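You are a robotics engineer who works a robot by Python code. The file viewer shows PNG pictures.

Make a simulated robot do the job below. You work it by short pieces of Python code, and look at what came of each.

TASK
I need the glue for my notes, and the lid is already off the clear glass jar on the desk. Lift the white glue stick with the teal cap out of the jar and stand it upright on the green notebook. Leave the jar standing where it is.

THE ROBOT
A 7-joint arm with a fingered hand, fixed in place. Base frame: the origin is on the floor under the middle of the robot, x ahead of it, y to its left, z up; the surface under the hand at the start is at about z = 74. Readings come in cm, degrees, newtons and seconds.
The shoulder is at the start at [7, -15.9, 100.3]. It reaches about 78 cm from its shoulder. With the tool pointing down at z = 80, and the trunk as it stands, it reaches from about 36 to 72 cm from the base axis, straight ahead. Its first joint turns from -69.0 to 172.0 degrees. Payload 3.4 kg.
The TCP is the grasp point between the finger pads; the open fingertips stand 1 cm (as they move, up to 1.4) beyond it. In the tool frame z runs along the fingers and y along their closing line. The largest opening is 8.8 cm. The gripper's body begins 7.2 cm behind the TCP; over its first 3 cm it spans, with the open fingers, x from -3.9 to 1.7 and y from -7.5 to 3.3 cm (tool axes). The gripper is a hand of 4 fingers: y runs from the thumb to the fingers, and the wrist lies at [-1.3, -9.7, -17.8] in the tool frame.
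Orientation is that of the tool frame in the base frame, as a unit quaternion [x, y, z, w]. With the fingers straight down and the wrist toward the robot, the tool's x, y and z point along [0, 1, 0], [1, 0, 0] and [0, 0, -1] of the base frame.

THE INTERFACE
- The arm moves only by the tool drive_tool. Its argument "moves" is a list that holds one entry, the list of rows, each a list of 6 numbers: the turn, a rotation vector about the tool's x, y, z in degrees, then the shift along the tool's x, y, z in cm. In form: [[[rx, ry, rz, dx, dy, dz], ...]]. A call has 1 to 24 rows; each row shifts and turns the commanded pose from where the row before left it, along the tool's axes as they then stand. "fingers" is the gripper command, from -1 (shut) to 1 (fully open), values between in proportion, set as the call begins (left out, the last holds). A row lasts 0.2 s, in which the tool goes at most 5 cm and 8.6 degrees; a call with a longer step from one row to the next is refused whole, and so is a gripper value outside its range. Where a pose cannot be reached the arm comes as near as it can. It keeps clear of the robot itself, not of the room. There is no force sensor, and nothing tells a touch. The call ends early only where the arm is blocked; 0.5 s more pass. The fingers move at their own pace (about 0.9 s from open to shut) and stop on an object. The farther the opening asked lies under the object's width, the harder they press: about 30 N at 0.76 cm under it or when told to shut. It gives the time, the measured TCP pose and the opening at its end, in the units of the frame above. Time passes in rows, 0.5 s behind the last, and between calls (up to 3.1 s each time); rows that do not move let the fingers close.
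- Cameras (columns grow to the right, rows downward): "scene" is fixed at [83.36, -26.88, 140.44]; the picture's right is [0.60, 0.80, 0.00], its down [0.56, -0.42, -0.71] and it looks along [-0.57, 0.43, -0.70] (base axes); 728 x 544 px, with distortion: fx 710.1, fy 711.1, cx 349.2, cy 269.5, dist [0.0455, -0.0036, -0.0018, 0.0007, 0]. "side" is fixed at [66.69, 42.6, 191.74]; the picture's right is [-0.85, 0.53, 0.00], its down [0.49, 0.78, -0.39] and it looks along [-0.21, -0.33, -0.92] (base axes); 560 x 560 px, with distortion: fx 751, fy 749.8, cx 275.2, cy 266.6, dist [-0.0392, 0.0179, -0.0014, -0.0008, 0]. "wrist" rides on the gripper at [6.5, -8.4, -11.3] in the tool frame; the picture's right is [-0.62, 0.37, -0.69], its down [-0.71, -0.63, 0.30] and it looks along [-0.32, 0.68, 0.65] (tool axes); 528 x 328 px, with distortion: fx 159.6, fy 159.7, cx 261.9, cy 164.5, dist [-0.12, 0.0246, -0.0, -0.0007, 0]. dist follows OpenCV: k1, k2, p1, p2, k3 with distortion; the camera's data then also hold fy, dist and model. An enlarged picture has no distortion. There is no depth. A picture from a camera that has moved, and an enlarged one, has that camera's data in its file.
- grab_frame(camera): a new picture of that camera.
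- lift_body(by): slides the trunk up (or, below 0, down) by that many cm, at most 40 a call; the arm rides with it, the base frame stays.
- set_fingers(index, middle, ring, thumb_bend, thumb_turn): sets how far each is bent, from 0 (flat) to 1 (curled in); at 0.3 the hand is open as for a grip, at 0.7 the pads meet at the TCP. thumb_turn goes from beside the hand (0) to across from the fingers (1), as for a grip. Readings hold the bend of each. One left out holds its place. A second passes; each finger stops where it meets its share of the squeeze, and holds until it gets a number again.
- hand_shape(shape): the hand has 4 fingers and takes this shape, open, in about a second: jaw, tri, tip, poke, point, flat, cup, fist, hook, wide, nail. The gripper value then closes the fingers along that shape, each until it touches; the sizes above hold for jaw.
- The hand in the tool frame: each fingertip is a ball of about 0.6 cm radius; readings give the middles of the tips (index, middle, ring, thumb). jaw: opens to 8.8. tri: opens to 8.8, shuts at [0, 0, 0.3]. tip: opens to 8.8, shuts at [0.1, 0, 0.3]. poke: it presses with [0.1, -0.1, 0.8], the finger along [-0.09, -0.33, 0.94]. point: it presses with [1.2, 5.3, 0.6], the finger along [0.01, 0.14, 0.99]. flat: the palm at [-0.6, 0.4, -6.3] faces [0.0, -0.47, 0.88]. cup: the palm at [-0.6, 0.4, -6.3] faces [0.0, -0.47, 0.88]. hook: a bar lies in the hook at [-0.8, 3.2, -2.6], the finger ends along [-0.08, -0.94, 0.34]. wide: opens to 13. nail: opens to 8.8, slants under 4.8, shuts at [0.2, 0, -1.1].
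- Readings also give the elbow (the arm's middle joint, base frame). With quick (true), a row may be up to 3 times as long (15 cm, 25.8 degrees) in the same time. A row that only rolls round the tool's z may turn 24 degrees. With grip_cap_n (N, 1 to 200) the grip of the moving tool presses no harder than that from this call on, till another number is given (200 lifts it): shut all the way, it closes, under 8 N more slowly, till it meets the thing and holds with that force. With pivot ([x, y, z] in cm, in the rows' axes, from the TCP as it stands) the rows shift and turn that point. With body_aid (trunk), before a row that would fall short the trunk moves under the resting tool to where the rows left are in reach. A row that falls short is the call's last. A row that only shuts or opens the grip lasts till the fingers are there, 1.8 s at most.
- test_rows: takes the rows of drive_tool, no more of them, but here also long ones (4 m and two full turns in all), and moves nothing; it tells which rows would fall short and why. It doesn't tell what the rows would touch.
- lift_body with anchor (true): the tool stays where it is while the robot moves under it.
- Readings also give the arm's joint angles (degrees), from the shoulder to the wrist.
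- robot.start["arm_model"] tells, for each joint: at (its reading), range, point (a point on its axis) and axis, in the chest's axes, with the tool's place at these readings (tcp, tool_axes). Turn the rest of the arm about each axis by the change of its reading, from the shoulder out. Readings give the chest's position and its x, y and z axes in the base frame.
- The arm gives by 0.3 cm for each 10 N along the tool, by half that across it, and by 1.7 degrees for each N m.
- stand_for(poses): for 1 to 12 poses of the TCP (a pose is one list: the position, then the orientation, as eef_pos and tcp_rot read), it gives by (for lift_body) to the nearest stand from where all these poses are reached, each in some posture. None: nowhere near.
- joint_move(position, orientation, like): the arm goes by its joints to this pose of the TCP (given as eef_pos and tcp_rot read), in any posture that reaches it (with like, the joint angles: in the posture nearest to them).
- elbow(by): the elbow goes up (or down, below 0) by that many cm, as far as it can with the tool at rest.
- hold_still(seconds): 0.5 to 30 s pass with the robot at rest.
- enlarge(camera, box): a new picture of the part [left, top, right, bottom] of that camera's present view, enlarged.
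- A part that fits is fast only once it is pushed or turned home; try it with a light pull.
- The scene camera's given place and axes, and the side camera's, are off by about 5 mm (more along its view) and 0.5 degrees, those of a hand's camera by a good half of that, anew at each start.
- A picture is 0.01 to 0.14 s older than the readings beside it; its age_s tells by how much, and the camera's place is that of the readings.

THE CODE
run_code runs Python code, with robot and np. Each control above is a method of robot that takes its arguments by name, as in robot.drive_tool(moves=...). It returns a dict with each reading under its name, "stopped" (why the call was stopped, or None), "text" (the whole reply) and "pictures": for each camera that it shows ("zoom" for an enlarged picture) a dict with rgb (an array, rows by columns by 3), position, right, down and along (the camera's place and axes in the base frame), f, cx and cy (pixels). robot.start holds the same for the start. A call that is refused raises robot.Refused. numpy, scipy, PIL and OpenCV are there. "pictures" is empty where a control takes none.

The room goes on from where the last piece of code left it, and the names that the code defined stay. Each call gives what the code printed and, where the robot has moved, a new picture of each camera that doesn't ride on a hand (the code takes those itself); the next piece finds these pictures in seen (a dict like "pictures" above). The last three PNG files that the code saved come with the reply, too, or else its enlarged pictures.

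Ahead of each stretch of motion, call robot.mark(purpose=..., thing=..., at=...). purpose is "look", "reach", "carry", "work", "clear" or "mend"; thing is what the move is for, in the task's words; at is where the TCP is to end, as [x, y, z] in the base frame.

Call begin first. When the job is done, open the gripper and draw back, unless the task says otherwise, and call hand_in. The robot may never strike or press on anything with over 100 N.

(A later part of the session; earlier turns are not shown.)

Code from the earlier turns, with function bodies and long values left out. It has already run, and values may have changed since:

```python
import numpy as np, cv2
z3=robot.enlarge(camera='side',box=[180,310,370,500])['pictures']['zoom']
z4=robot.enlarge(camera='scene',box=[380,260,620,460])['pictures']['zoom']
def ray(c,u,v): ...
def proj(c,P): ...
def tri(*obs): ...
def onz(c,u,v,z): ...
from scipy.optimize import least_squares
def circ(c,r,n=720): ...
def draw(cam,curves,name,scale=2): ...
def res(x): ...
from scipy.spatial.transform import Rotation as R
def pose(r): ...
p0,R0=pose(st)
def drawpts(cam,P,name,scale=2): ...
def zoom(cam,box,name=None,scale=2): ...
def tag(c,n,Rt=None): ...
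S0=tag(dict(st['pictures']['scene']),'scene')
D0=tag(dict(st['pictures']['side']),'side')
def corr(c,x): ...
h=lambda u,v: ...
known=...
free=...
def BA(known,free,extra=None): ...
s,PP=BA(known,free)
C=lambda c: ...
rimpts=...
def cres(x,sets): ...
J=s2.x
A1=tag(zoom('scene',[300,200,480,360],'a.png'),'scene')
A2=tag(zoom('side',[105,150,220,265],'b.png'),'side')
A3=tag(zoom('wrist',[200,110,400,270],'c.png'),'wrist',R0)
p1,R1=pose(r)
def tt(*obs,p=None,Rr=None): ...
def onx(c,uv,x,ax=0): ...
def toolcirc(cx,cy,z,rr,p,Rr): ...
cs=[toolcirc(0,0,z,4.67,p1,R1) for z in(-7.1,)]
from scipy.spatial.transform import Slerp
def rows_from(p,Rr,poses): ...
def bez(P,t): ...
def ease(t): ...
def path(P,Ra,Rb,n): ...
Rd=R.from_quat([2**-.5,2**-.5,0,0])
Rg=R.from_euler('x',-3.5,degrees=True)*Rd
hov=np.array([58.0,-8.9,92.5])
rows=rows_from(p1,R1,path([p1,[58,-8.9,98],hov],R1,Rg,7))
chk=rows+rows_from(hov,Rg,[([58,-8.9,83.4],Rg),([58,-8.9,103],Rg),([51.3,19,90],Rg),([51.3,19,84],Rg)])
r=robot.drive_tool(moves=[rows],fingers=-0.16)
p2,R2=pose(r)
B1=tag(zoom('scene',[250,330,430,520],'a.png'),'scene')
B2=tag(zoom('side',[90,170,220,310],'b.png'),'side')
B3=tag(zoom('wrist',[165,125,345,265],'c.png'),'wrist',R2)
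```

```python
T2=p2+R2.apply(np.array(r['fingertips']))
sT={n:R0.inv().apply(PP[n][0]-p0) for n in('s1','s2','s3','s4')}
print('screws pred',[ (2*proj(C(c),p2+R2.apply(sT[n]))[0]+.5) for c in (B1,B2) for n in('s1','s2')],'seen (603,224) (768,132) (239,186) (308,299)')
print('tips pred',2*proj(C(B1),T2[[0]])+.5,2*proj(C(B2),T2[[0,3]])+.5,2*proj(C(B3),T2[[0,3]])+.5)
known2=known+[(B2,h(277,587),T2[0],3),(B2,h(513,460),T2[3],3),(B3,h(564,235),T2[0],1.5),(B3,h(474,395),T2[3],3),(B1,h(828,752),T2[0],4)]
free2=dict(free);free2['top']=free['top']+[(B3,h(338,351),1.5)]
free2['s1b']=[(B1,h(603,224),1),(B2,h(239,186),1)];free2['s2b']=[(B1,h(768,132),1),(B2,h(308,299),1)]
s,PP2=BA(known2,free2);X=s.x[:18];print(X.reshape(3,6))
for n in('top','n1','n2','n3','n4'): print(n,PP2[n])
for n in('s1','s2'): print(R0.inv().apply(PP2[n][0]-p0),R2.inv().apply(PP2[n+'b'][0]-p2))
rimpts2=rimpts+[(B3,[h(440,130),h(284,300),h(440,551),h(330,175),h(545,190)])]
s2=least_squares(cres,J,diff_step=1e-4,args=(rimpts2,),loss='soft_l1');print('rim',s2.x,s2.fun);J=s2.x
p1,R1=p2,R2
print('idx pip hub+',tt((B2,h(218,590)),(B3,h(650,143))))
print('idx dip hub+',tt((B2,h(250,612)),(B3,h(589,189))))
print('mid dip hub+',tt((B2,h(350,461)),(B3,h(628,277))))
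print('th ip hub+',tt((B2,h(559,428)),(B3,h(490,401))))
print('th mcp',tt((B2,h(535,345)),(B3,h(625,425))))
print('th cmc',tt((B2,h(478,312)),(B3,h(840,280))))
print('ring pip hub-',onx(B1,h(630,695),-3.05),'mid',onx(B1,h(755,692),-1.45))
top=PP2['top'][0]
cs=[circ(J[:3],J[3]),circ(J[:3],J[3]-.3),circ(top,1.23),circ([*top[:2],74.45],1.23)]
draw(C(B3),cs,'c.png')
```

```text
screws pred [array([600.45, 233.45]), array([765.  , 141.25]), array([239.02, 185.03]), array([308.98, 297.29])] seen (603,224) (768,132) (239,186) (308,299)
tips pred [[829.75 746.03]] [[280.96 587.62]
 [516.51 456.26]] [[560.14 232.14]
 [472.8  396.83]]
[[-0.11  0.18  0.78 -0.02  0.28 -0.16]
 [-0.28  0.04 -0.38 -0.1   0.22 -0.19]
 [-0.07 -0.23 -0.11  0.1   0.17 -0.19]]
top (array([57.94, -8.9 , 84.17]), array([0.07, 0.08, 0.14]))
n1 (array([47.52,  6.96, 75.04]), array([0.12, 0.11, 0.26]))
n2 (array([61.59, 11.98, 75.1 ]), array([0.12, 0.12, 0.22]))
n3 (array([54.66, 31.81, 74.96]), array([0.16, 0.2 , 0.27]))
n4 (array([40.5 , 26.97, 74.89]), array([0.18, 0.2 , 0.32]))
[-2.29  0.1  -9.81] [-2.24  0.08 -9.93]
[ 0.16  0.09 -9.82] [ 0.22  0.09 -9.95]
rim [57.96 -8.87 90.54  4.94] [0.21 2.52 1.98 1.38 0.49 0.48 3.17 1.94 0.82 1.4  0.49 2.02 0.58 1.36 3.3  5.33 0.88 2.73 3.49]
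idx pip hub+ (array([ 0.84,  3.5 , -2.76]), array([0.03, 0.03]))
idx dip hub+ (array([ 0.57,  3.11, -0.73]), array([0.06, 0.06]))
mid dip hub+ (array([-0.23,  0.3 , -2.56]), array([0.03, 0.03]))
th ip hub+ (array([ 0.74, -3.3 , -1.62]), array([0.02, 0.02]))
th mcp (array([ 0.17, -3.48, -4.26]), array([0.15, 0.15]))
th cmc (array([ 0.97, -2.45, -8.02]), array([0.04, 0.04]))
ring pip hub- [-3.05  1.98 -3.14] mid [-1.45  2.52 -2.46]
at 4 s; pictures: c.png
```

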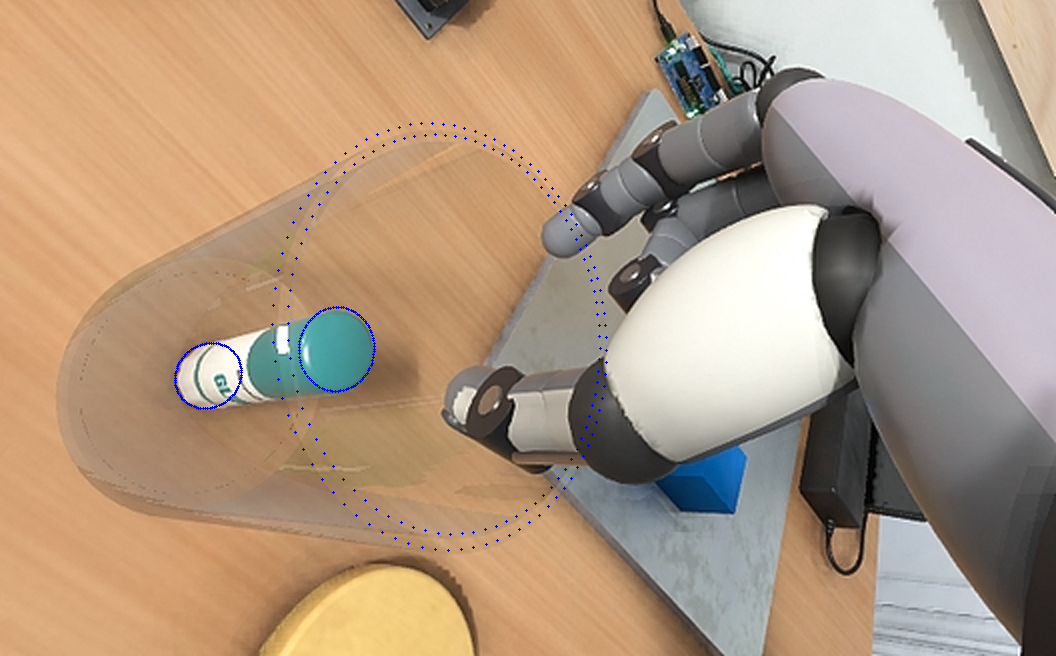

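```python
G=np.array([57.94,-8.89,83.3])
poses=path([p2,[57.93,-8.89,91.5],[57.94,-8.89,88],G],R2,Rg,8)
rows=rows_from(p2,R2,poses)
r=robot.drive_tool(moves=[rows]);print(r['text'])
p3,R3=pose(r)
E1=tag(zoom('scene',[260,385,420,544],'a.png'),'scene')
E2=tag(zoom('side',[90,190,210,315],'b.png'),'side')
E3=tag(zoom('wrist',[185,130,325,250],'c.png'),'wrist',R3)
print(p3+R3.apply(np.array(r['fingertips'])))
```

```text
clock: 5.7
eef_pos: [57.85, -8.82, 83.44]
tcp_rot: [0.707, 0.707, -0.021, 0.02]
grip_width: 3.67
shape: tip
bend: [0.53, 0.93, 0.95, 0.54, 1.0]
fingertips: [[0.02, 2.42, 0.32], [-0.75, -0.33, -3.99], [-2.03, -0.52, -4.66], [0.01, -2.5, 0.22]]
joint angles: [141.7, -1.4, 11.1, 98.6, -63.5, -14.6, 65.0]
elbow: [26.55, -14.63, 120.39]
joints allow a turn about the tool's z of: [30.0, -120.0]
trunk travel left (down, up): [-62.5, 21.5]
chest position: [0.02, -0.07, 100.31]
chest axes: [[1.0, 0.0, -0.0009], [0.0, 1.0, 0.0007], [0.0009, -0.0007, 1.0]]
[[ 60.27  -8.82  83.12]
 [ 57.53  -9.34  87.47]
 [ 57.34 -10.58  88.21]
 [ 55.35  -8.82  83.22]]
at 6 s; pictures: scene, side, a.png, b.png, c.png
```

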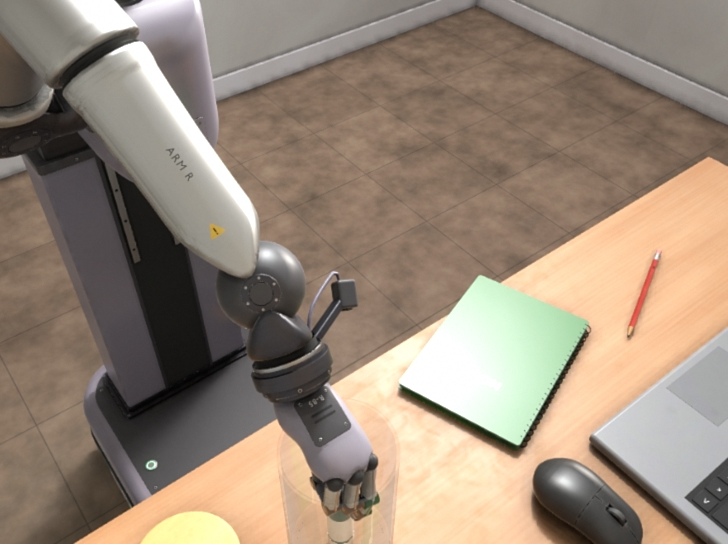

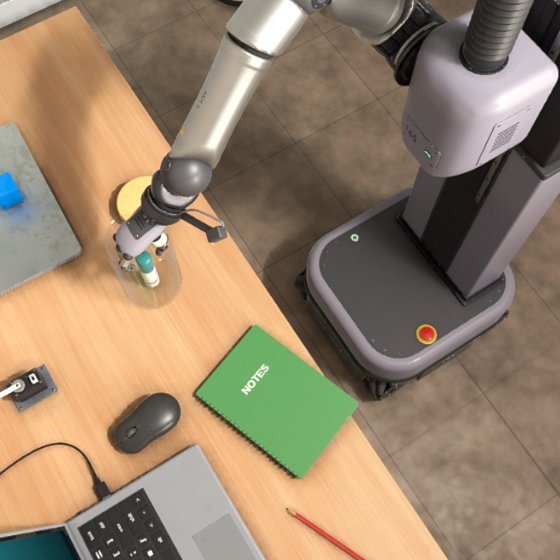

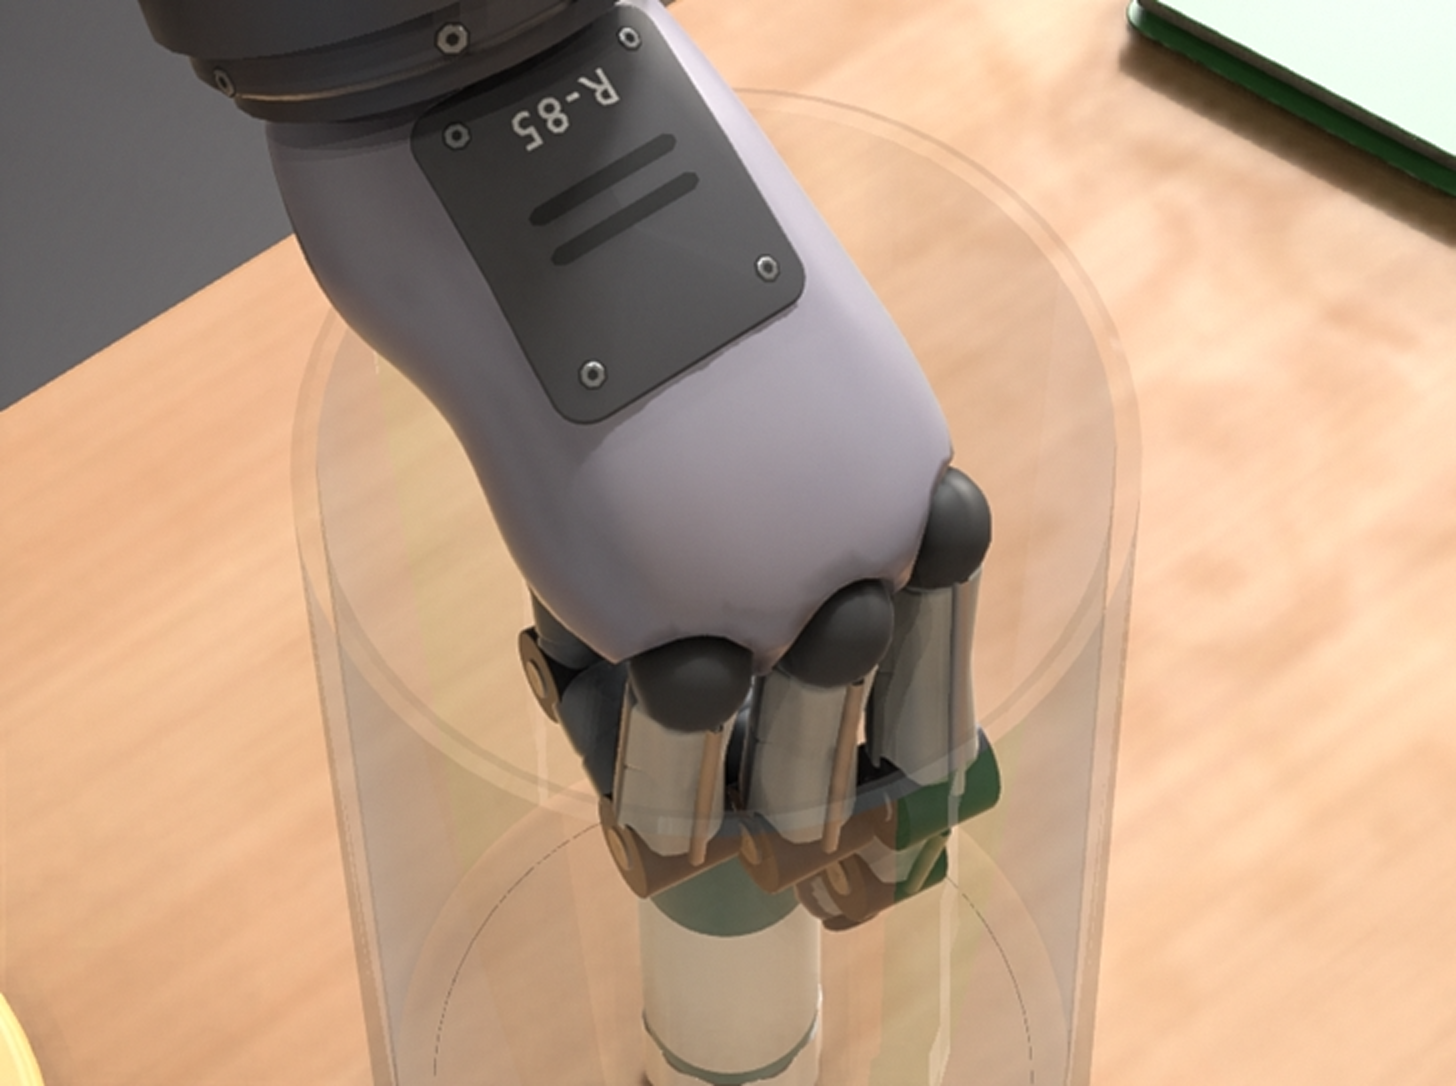

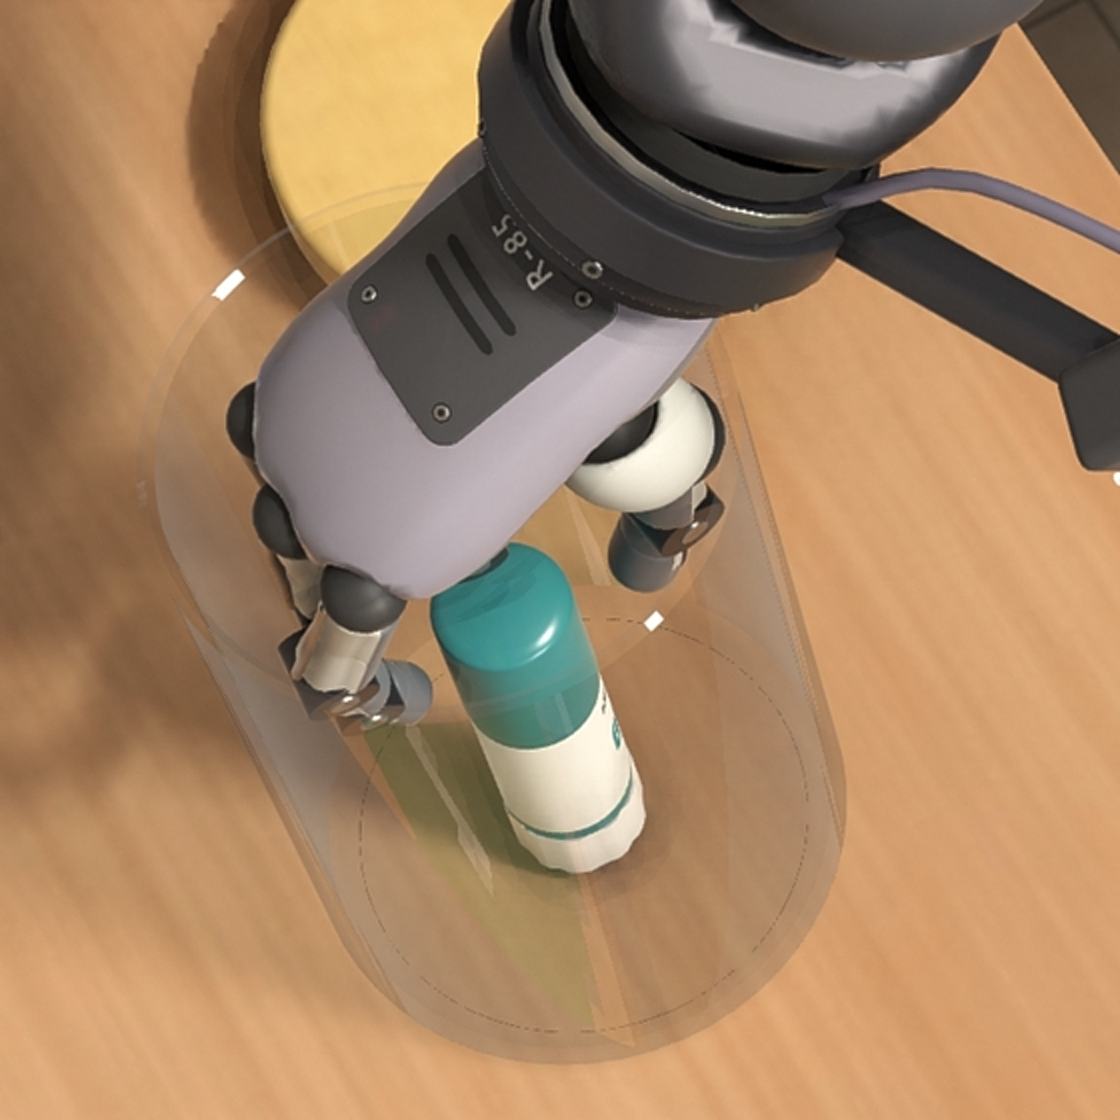

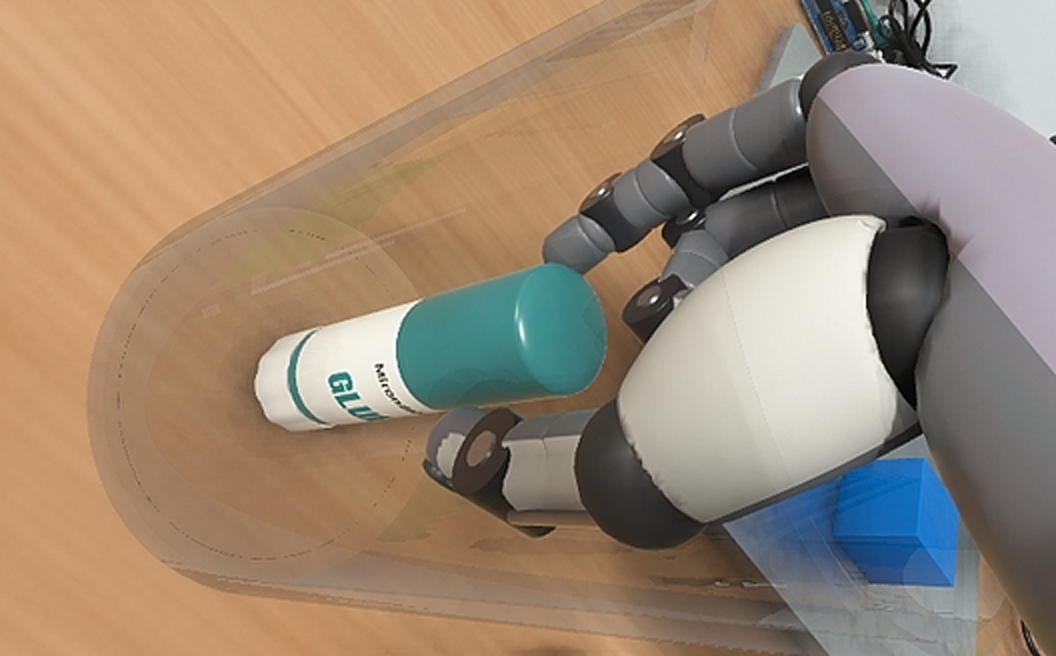

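```python
T3=p3+R3.apply(np.array(r['fingertips']))
P,e=tri((C(E2),*h(503,607)),(C(E3),*h(560,330)));print('top',P,e,R3.inv().apply(P-p3))
for a,b in [((402,692),(571,248)),((642,560),(463,442))]:
    print(tri((C(E2),*h(*a)),(C(E3),*h(*b))))
print(T3[[0,3]])
cs=[circ(top,1.23),circ([*top[:2],74.45],1.23),circ([*top[:2],83.1],1.23)]+[circ(T3[i],.05) for i in (0,3)]
draw(C(E2),cs,'b.png');draw(C(E3),cs,'c.png')
```

```text
top [57.94 -9.01 83.91] [np.float64(0.05762594501266378), np.float64(0.05762594501265687)] [-0.21  0.09 -0.46]
(array([60.18, -8.82, 83.22]), [np.float64(0.039462734423646874), np.float64(0.03946273442364786)])
(array([55.38, -8.82, 83.18]), [np.float64(0.028096444113263355), np.float64(0.028096444113260618)])
[[60.27 -8.82 83.12]
 [55.35 -8.82 83.22]]
at 6 s; pictures: b.png, c.png
```

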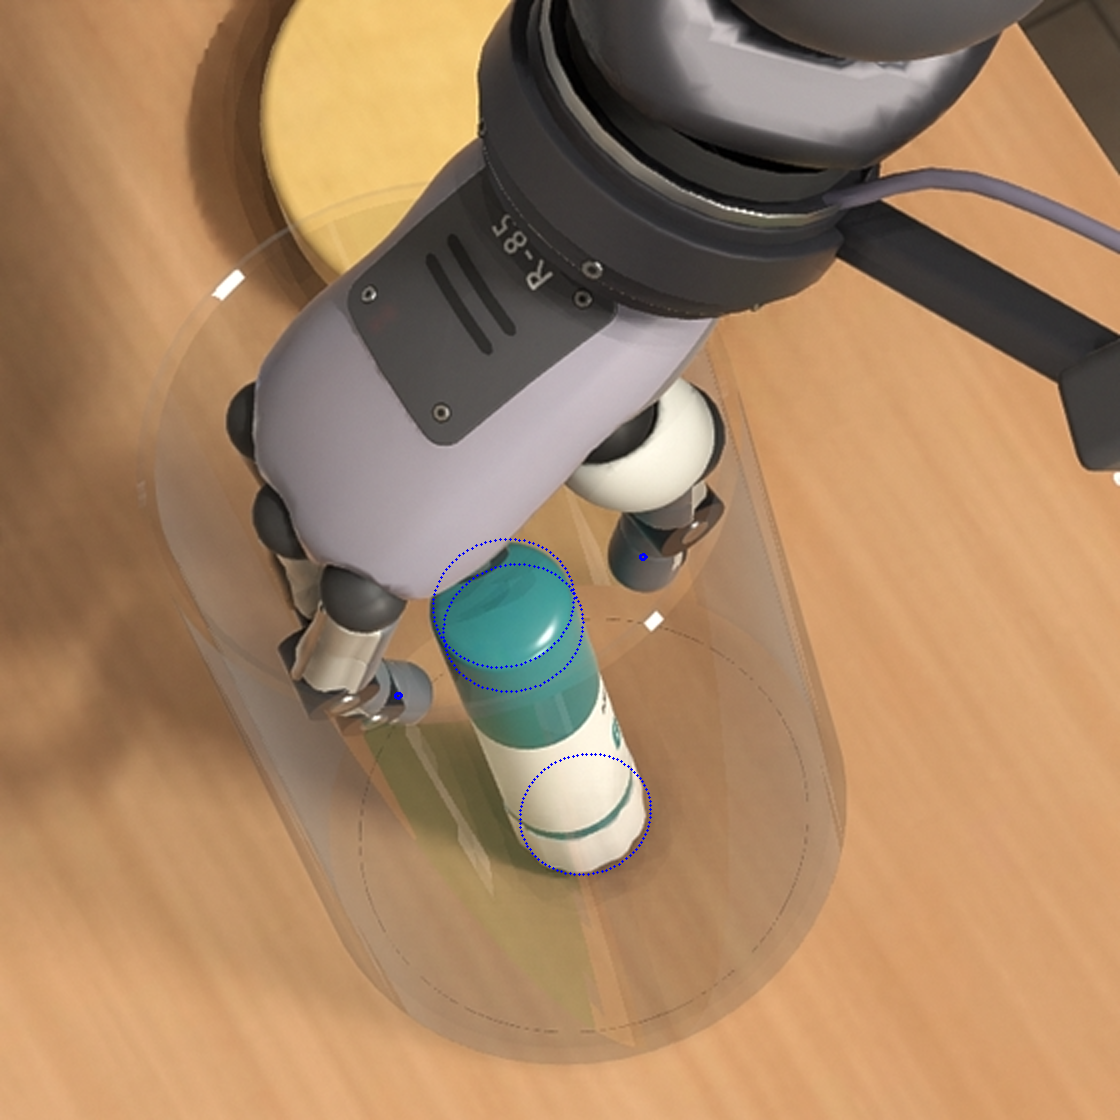

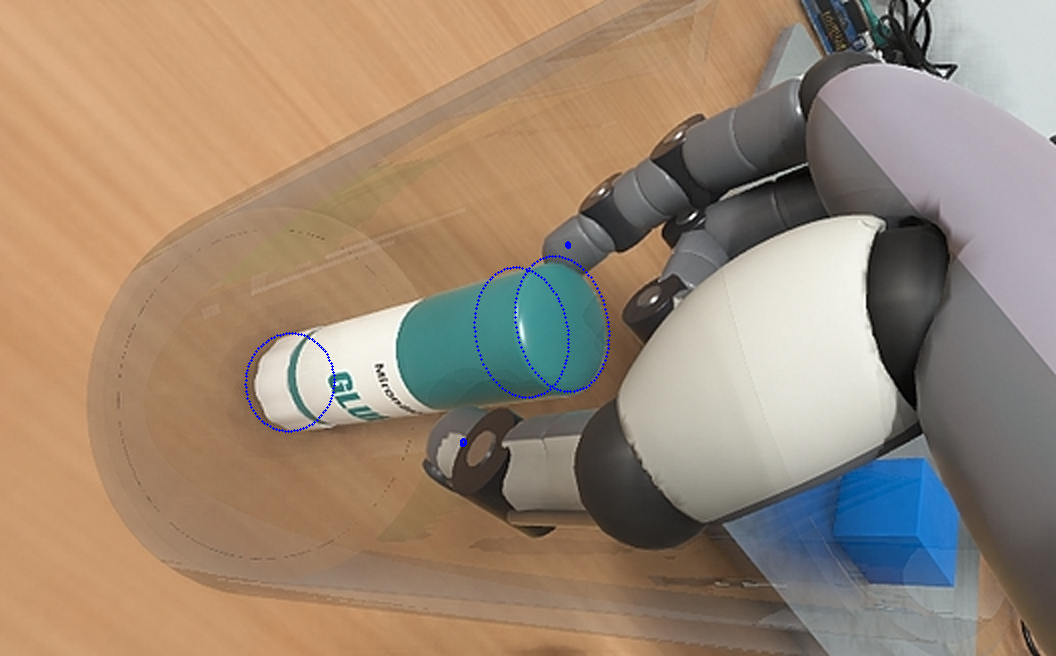

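```python
r=robot.drive_tool(moves=[rows_from(p3,R3,[(p3+[0.12,-0.13,-0.3],R3)])])
print(r['eef_pos'])
r=robot.drive_tool(moves=[[[0]*6]],fingers=-1,grip_cap_n=10);print(r['text'])
p4,R4=pose(r)
F2=tag(zoom('side',[90,190,210,315],'b.png'),'side')
F3=tag(zoom('wrist',[185,130,325,250],'c.png'),'wrist',R4)
print(p4+R4.apply(np.array(r['fingertips'])))
```

```text
[57.96, -8.95, 82.98]
clock: 8.0
eef_pos: [57.98, -8.98, 82.95]
tcp_rot: [0.706, 0.707, -0.022, 0.021]
grip_width: 2.03
shape: tip
bend: [0.62, 0.98, 0.99, 0.6, 1.0]
fingertips: [[-0.03, 1.6, 0.29], [-0.67, -0.26, -4.59], [-2.1, -0.68, -5.06], [-0.04, -1.71, 0.18]]
joint angles: [141.1, -1.8, 10.5, 98.2, -63.7, -13.8, 65.3]
elbow: [26.58, -14.58, 120.01]
joints allow a turn about the tool's z of: [30.0, -120.0]
trunk travel left (down, up): [-62.5, 21.5]
chest position: [0.01, -0.07, 100.31]
chest axes: [[1.0, 0.0, -0.0008], [0.0, 1.0, 0.0007], [0.0008, -0.0007, 1.0]]
[[ 59.58  -9.03  82.66]
 [ 57.73  -9.37  87.57]
 [ 57.31 -10.77  88.13]
 [ 56.27  -9.03  82.78]]
at 8 s; pictures: scene, side, b.png, c.png
```

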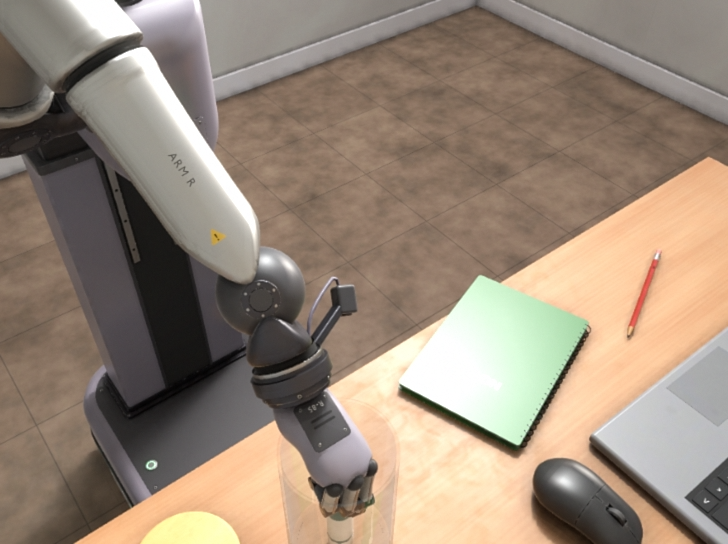

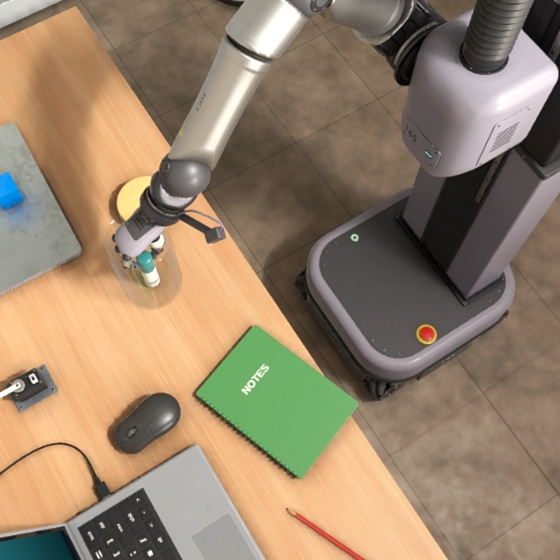

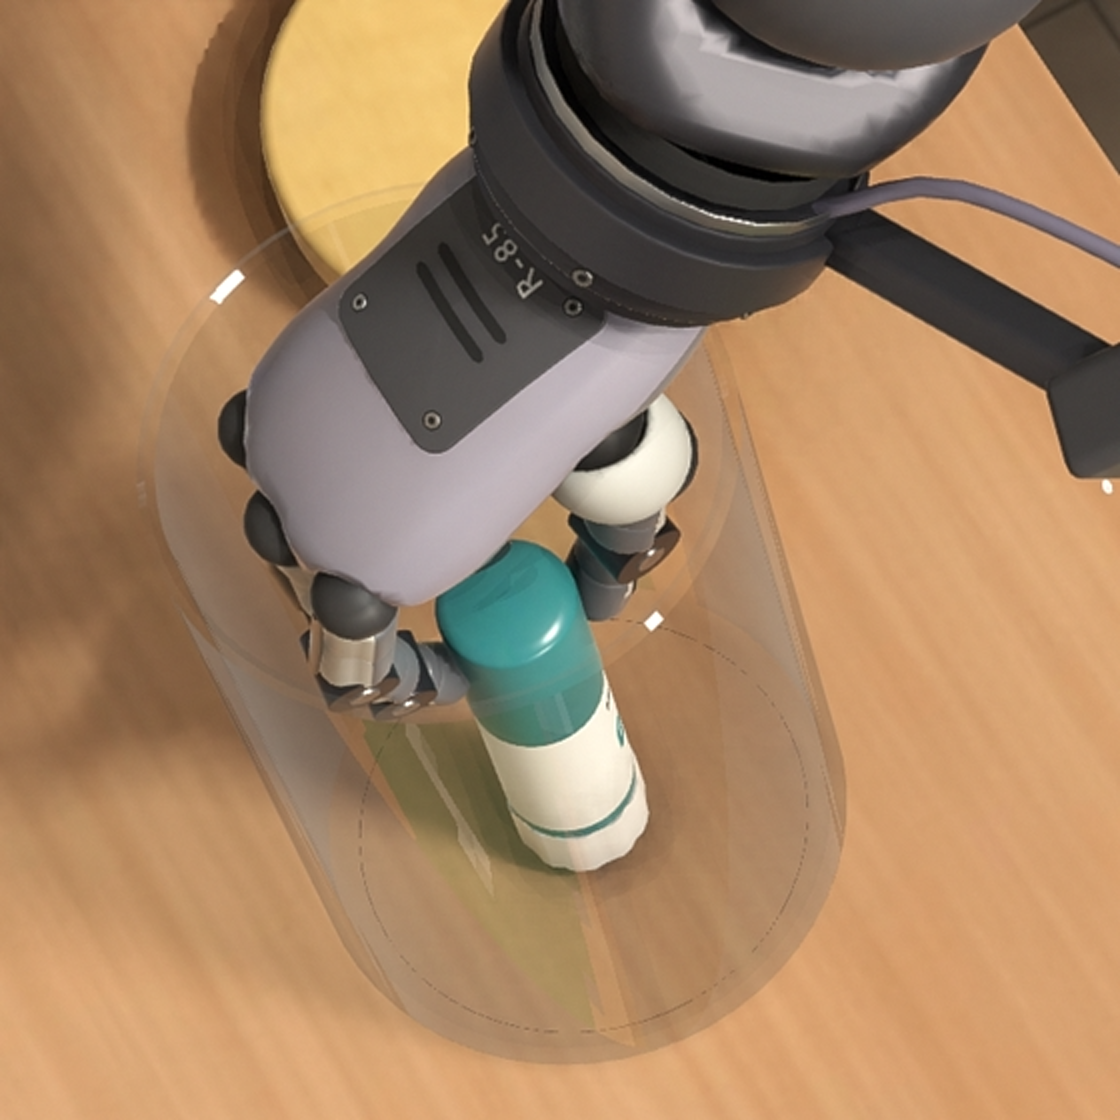

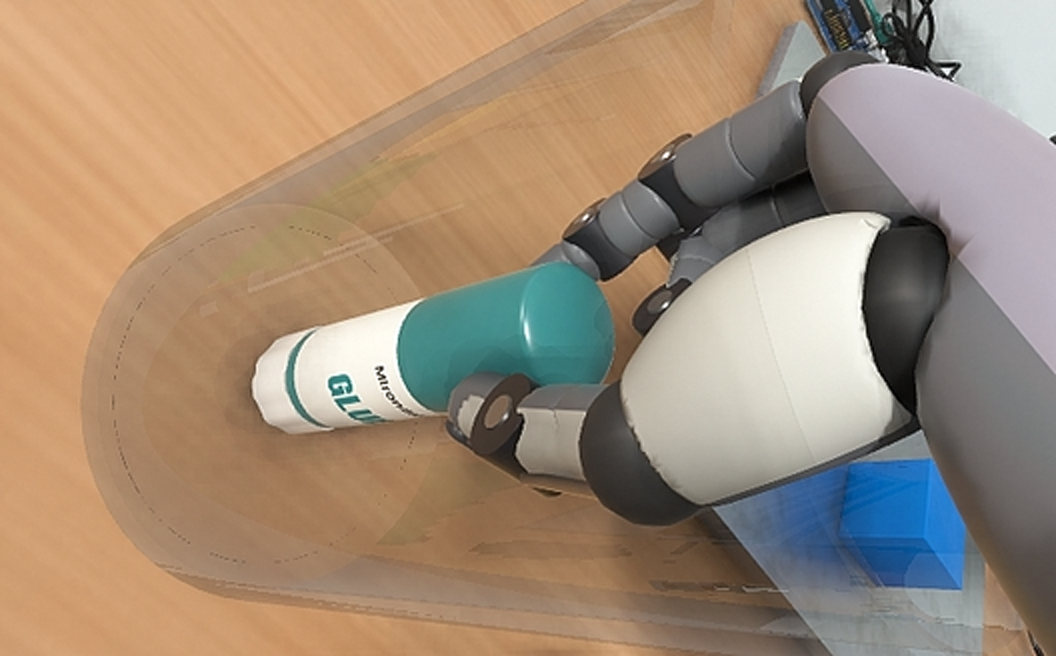

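```python
N=np.mean([PP2[n][0] for n in('n1','n2','n3','n4')],0);print(N)
dest=np.array([51.5,18.8,85.6])
a=np.array([57.96,-8.92,0.])
dense=[p4+(np.array([a[0],a[1],86])-p4)*t for t in np.linspace(0,1,20)]+[np.array([a[0],a[1],z]) for z in np.linspace(86.1,97,60)]
dense+=[bez([[a[0],a[1],97],[a[0],a[1],107],[*dest[:2],105],dest],t) for t in np.linspace(0.005,1,300)]
dense=np.array(dense);L=np.r_[0,np.cumsum(np.linalg.norm(np.diff(dense,axis=0),axis=1))]
steps=np.array([.6,1.2,1.7,2.1,2.4,2.6,2.7,2.7,2.6,2.6,2.7,3,3.3,3.6,3.7,3.7,3.6,3.3,2.9,2.4,1.8,1.2,.6]);steps*=L[-1]/steps.sum()
pts=np.array([[np.interp(s_,L,dense[:,i]) for i in range(3)] for s_ in np.cumsum(steps)])
for q in pts: print(q,'stick bottom over rim %.1f  off axis %.1f'%(q[2]-8.5-90.55,np.hypot(q[0]-a[0],q[1]-a[1])))
rows=rows_from(p4,R4,[(q,R4) for q in pts])
print(robot.test_rows(moves=[rows])['text'])
```

```text
[51.06 19.43 75.  ]
[57.98 -8.97 83.53] stick bottom over rim -15.5  off axis 0.1
[57.97 -8.95 84.69] stick bottom over rim -14.4  off axis 0.0
[57.96 -8.92 86.33] stick bottom over rim -12.7  off axis 0.0
[57.96 -8.92 88.36] stick bottom over rim -10.7  off axis 0.0
[57.96 -8.92 90.68] stick bottom over rim -8.4  off axis 0.0
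[57.96 -8.92 93.2 ] stick bottom over rim -5.9  off axis 0.0
[57.96 -8.92 95.81] stick bottom over rim -3.2  off axis 0.0
[57.91 -8.72 98.4 ] stick bottom over rim -0.7  off axis 0.2
[ 57.61  -7.43 100.5 ] stick bottom over rim 1.4  off axis 1.5
[ 57.13  -5.38 101.85] stick bottom over rim 2.8  off axis 3.6
[ 56.57  -2.95 102.61] stick bottom over rim 3.6  off axis 6.1
[ 55.91  -0.14 102.9 ] stick bottom over rim 3.9  off axis 9.0
[ 55.19   2.95 102.71] stick bottom over rim 3.7  off axis 12.2
[ 54.42   6.26 101.96] stick bottom over rim 2.9  off axis 15.6
[ 53.67   9.5  100.65] stick bottom over rim 1.6  off axis 18.9
[52.98 12.46 98.78] stick bottom over rim -0.3  off axis 22.0
[52.4  14.95 96.43] stick bottom over rim -2.6  off axis 24.5
[51.97 16.76 93.84] stick bottom over rim -5.2  off axis 26.4
[51.71 17.89 91.3 ] stick bottom over rim -7.8  off axis 27.5
[51.57 18.48 89.06] stick bottom over rim -10.0  off axis 28.1
[51.52 18.72 87.34] stick bottom over rim -11.7  off axis 28.4
[51.5  18.79 86.18] stick bottom over rim -12.9  off axis 28.5
[51.5 18.8 85.6] stick bottom over rim -13.5  off axis 28.5
every row is in reach
fingertips at the last pose, as now bent (base frame): [[53.2, 18.7, 85.3], [51.4, 18.4, 90.2], [51.1, 17.0, 90.8], [50.0, 18.8, 85.4]]
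at 8 s; pictures: scene, side
```

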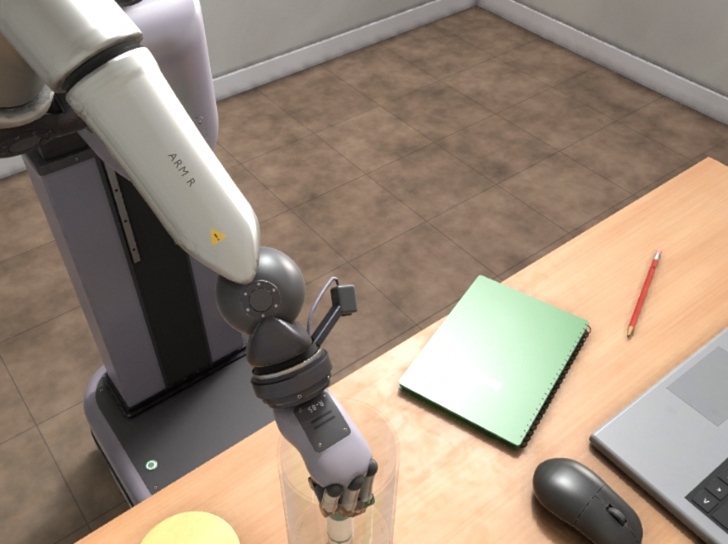

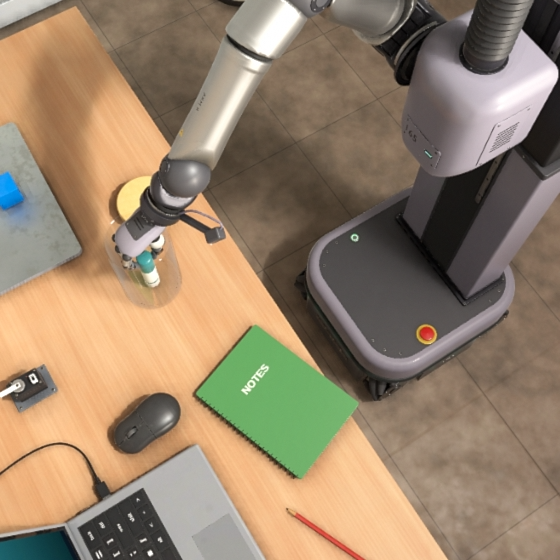

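```python
robot.mark(purpose='carry',thing='white glue stick with the teal cap',at=[51.5,18.8,83.5])
r=robot.drive_tool(moves=[rows]);print(r['text'])
p5,R5=pose(r)
def boxat(cam,P,hw,hh):
    u,v=proj(C(cam),P)[0];return [int(u-hw),int(v-hh),int(u+hw),int(v+hh)]
K1=tag(zoom('scene',boxat(S0,p5-[0,0,4],70,60),'a.png'),'scene')
K2=tag(zoom('side',boxat(D0,p5-[0,0,4],50,50),'b.png'),'side')
K3=tag(zoom('wrist',[185,130,325,250],'c.png'),'wrist',R5)
```

```text
clock: 14.9
eef_pos: [51.68, 18.55, 85.62]
tcp_rot: [0.706, 0.707, -0.022, 0.021]
grip_width: 1.89
shape: tip
bend: [0.61, 1.0, 1.0, 0.62, 1.0]
fingertips: [[-0.03, 1.6, 0.29], [-0.69, -0.21, -4.87], [-2.09, -0.37, -5.5], [0.0, -1.66, 0.28]]
joint angles: [121.8, -13.7, 58.7, 74.3, -86.8, -62.4, 86.5]
elbow: [30.18, -7.02, 113.13]
joints allow a turn about the tool's z of: [10.0, -110.0]
trunk travel left (down, up): [-62.5, 21.5]
chest position: [0.08, 0.03, 100.21]
chest axes: [[1.0, 0.0, -0.0008], [0.0, 1.0, 0.0001], [0.0008, -0.0001, 1.0]]
at 15 s; pictures: scene, side, a.png, b.png, c.png
```

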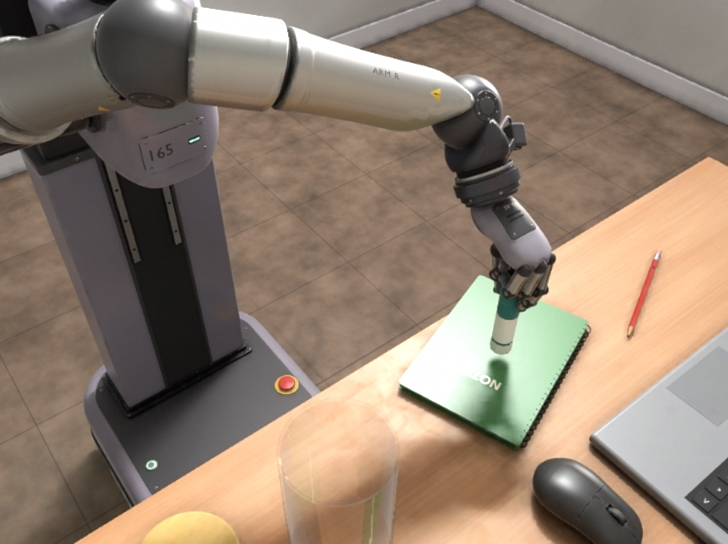

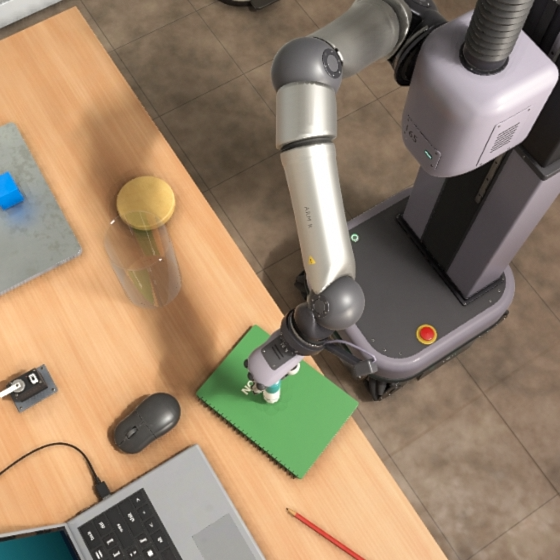

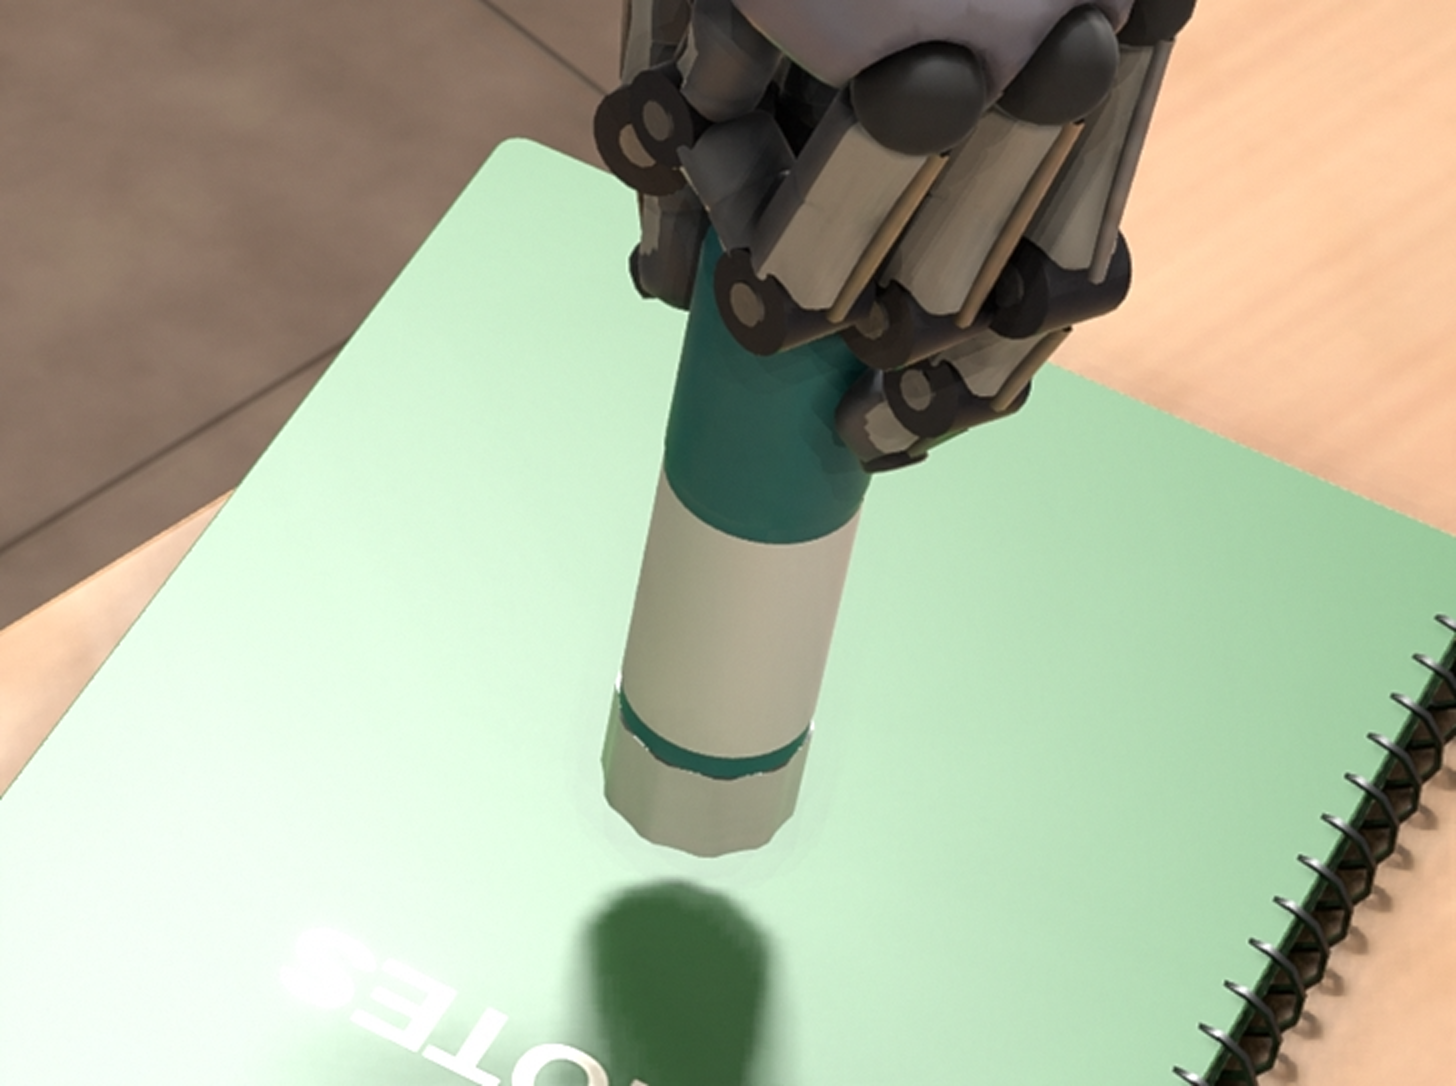

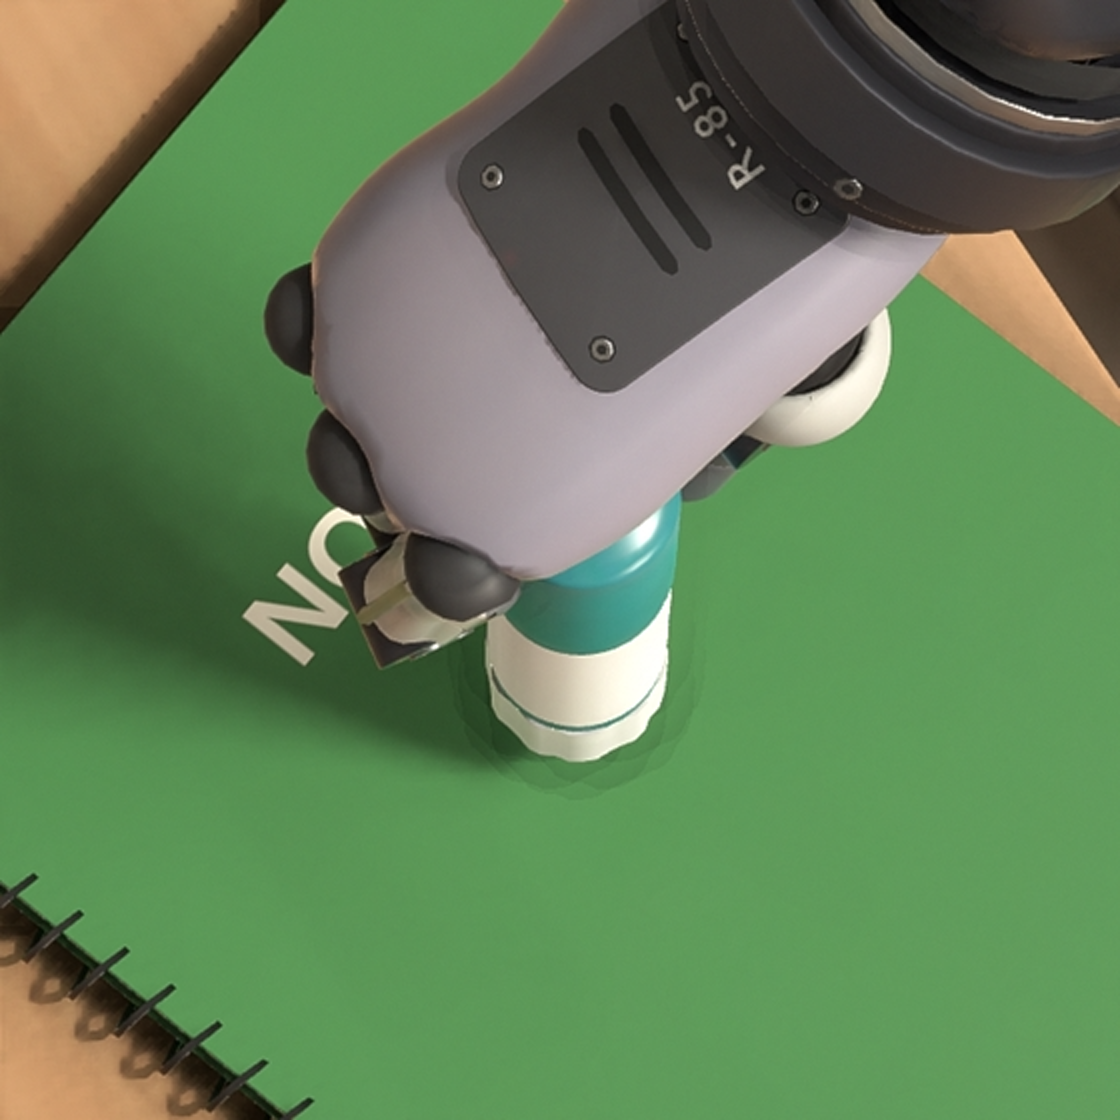

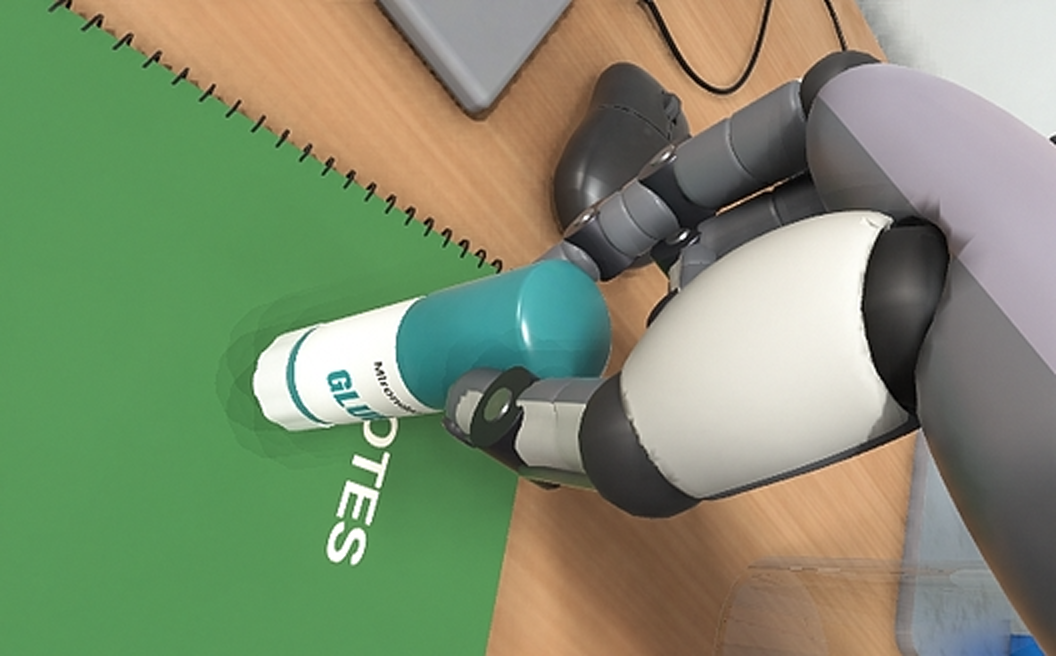

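```python
def fitc(sets,x0,rfix=None):
    f=(lambda x:cres([*x,rfix],sets)) if rfix else (lambda x:cres(x,sets))
    s=least_squares(f,x0,diff_step=2e-4,loss='soft_l1');return s.x,s.fun
bot=[(K1,[h(606,796),h(643,838),h(711,857),h(770,842),h(796,810)]),(K2,[h(493,710),h(529,749),h(580,761),h(630,741),h(660,705)]),(K3,[h(252,385),h(262,412),h(283,429),h(257,357),h(278,336)])]
cap=[(K1,[h(668,478),h(700,520),h(780,544),h(835,530),h(862,503)]),(K2,[h(512,618),h(545,646),h(590,654),h(635,639),h(665,604)]),(K3,[h(396,345),h(402,318),h(420,298),h(402,380),h(420,405)])]
xb,fb=fitc(bot,[51.6,18.5,77.1,1.2]);xc,fc=fitc(cap,[51.6,18.5,83,1.23]);print(xb,fb,xc,fc,sep='\n')
d=xc[:3]-xb[:3];print('tilt',np.degrees(d[:2]/d[2]))
# notebook top from the letters and rings
print('N corner',tri((C(K2),*h(243,618)),(C(z4),369,338)))
print('screws',[R5.inv().apply(onz(C(K2),*h(*uv),(p5+R5.apply(sT[n]))[2])-p5)-sT[n] for n,uv in(('s1',(491,176)),('s2',(601,349)))])
print('S letter',tri((C(K3),*h(345,548)),(C(z3),249,172),(C(z4),258,291)))
```

```text
[51.77 18.8  77.11  1.28]
[0.61 0.63 0.18 0.03 0.63 0.58 0.66 1.22 0.44 0.87 3.34 0.54 2.83 5.3  6.56]
[51.67 18.83 82.96  1.26]
[1.08 0.96 0.81 0.02 0.54 1.93 0.4  1.42 1.89 0.92 5.67 7.47 8.29 1.81 2.73]
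tilt [-0.98  0.27]
N corner (array([55.22, 15.55, 76.12]), [np.float64(0.03007725124535755), np.float64(0.030077251245356845)])
screws [array([ 0.28, -0.02, -0.02]), array([ 0.29,  0.  , -0.02])]
S letter (array([50.14, 14.11, 75.23]), [np.float64(0.2716958779595401), np.float64(0.17153328601431217), np.float64(0.13093898022367598)])
at 15 s; pictures: none, as the robot has not moved
```

```python
Rp=R.from_euler('y',0.7,degrees=True)*R5
sl=Slerp([0,1],R.concatenate([R5,Rp]))
poses=[(p5+[0,0,-dz],sl(min(1,dz/1.8))) for dz in (0.6,1.25,1.7,2.0,2.15)]
r=robot.drive_tool(moves=[rows_from(p5,R5,poses)]);print(r['text'])
p6,R6=pose(r)
L1=tag(zoom('scene',boxat(S0,p5-[0,0,6],70,60),'a.png'),'scene')
L2=tag(zoom('side',boxat(D0,p5-[0,0,4],50,50),'b.png'),'side')
L3=tag(zoom('wrist',[185,130,325,250],'c.png'),'wrist',R6)
```

```text
clock: 16.3
eef_pos: [51.72, 18.68, 83.73]
tcp_rot: [0.707, 0.707, -0.024, 0.021]
grip_width: 1.9
shape: tip
bend: [0.61, 1.0, 1.0, 0.62, 1.0]
fingertips: [[-0.03, 1.6, 0.29], [-0.69, -0.21, -4.87], [-2.09, -0.37, -5.5], [0.0, -1.66, 0.28]]
joint angles: [119.2, -14.4, 58.1, 73.8, -89.1, -62.2, 87.8]
elbow: [31.08, -6.57, 111.94]
joints allow a turn about the tool's z of: [10.0, -110.0]
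trunk travel left (down, up): [-62.5, 21.5]
chest position: [0.02, -0.19, 100.25]
chest axes: [[1.0, 0.0, -0.0002], [0.0, 1.0, 0.0004], [0.0002, -0.0004, 1.0]]
at 16 s; pictures: scene, side, a.png, b.png, c.png
```

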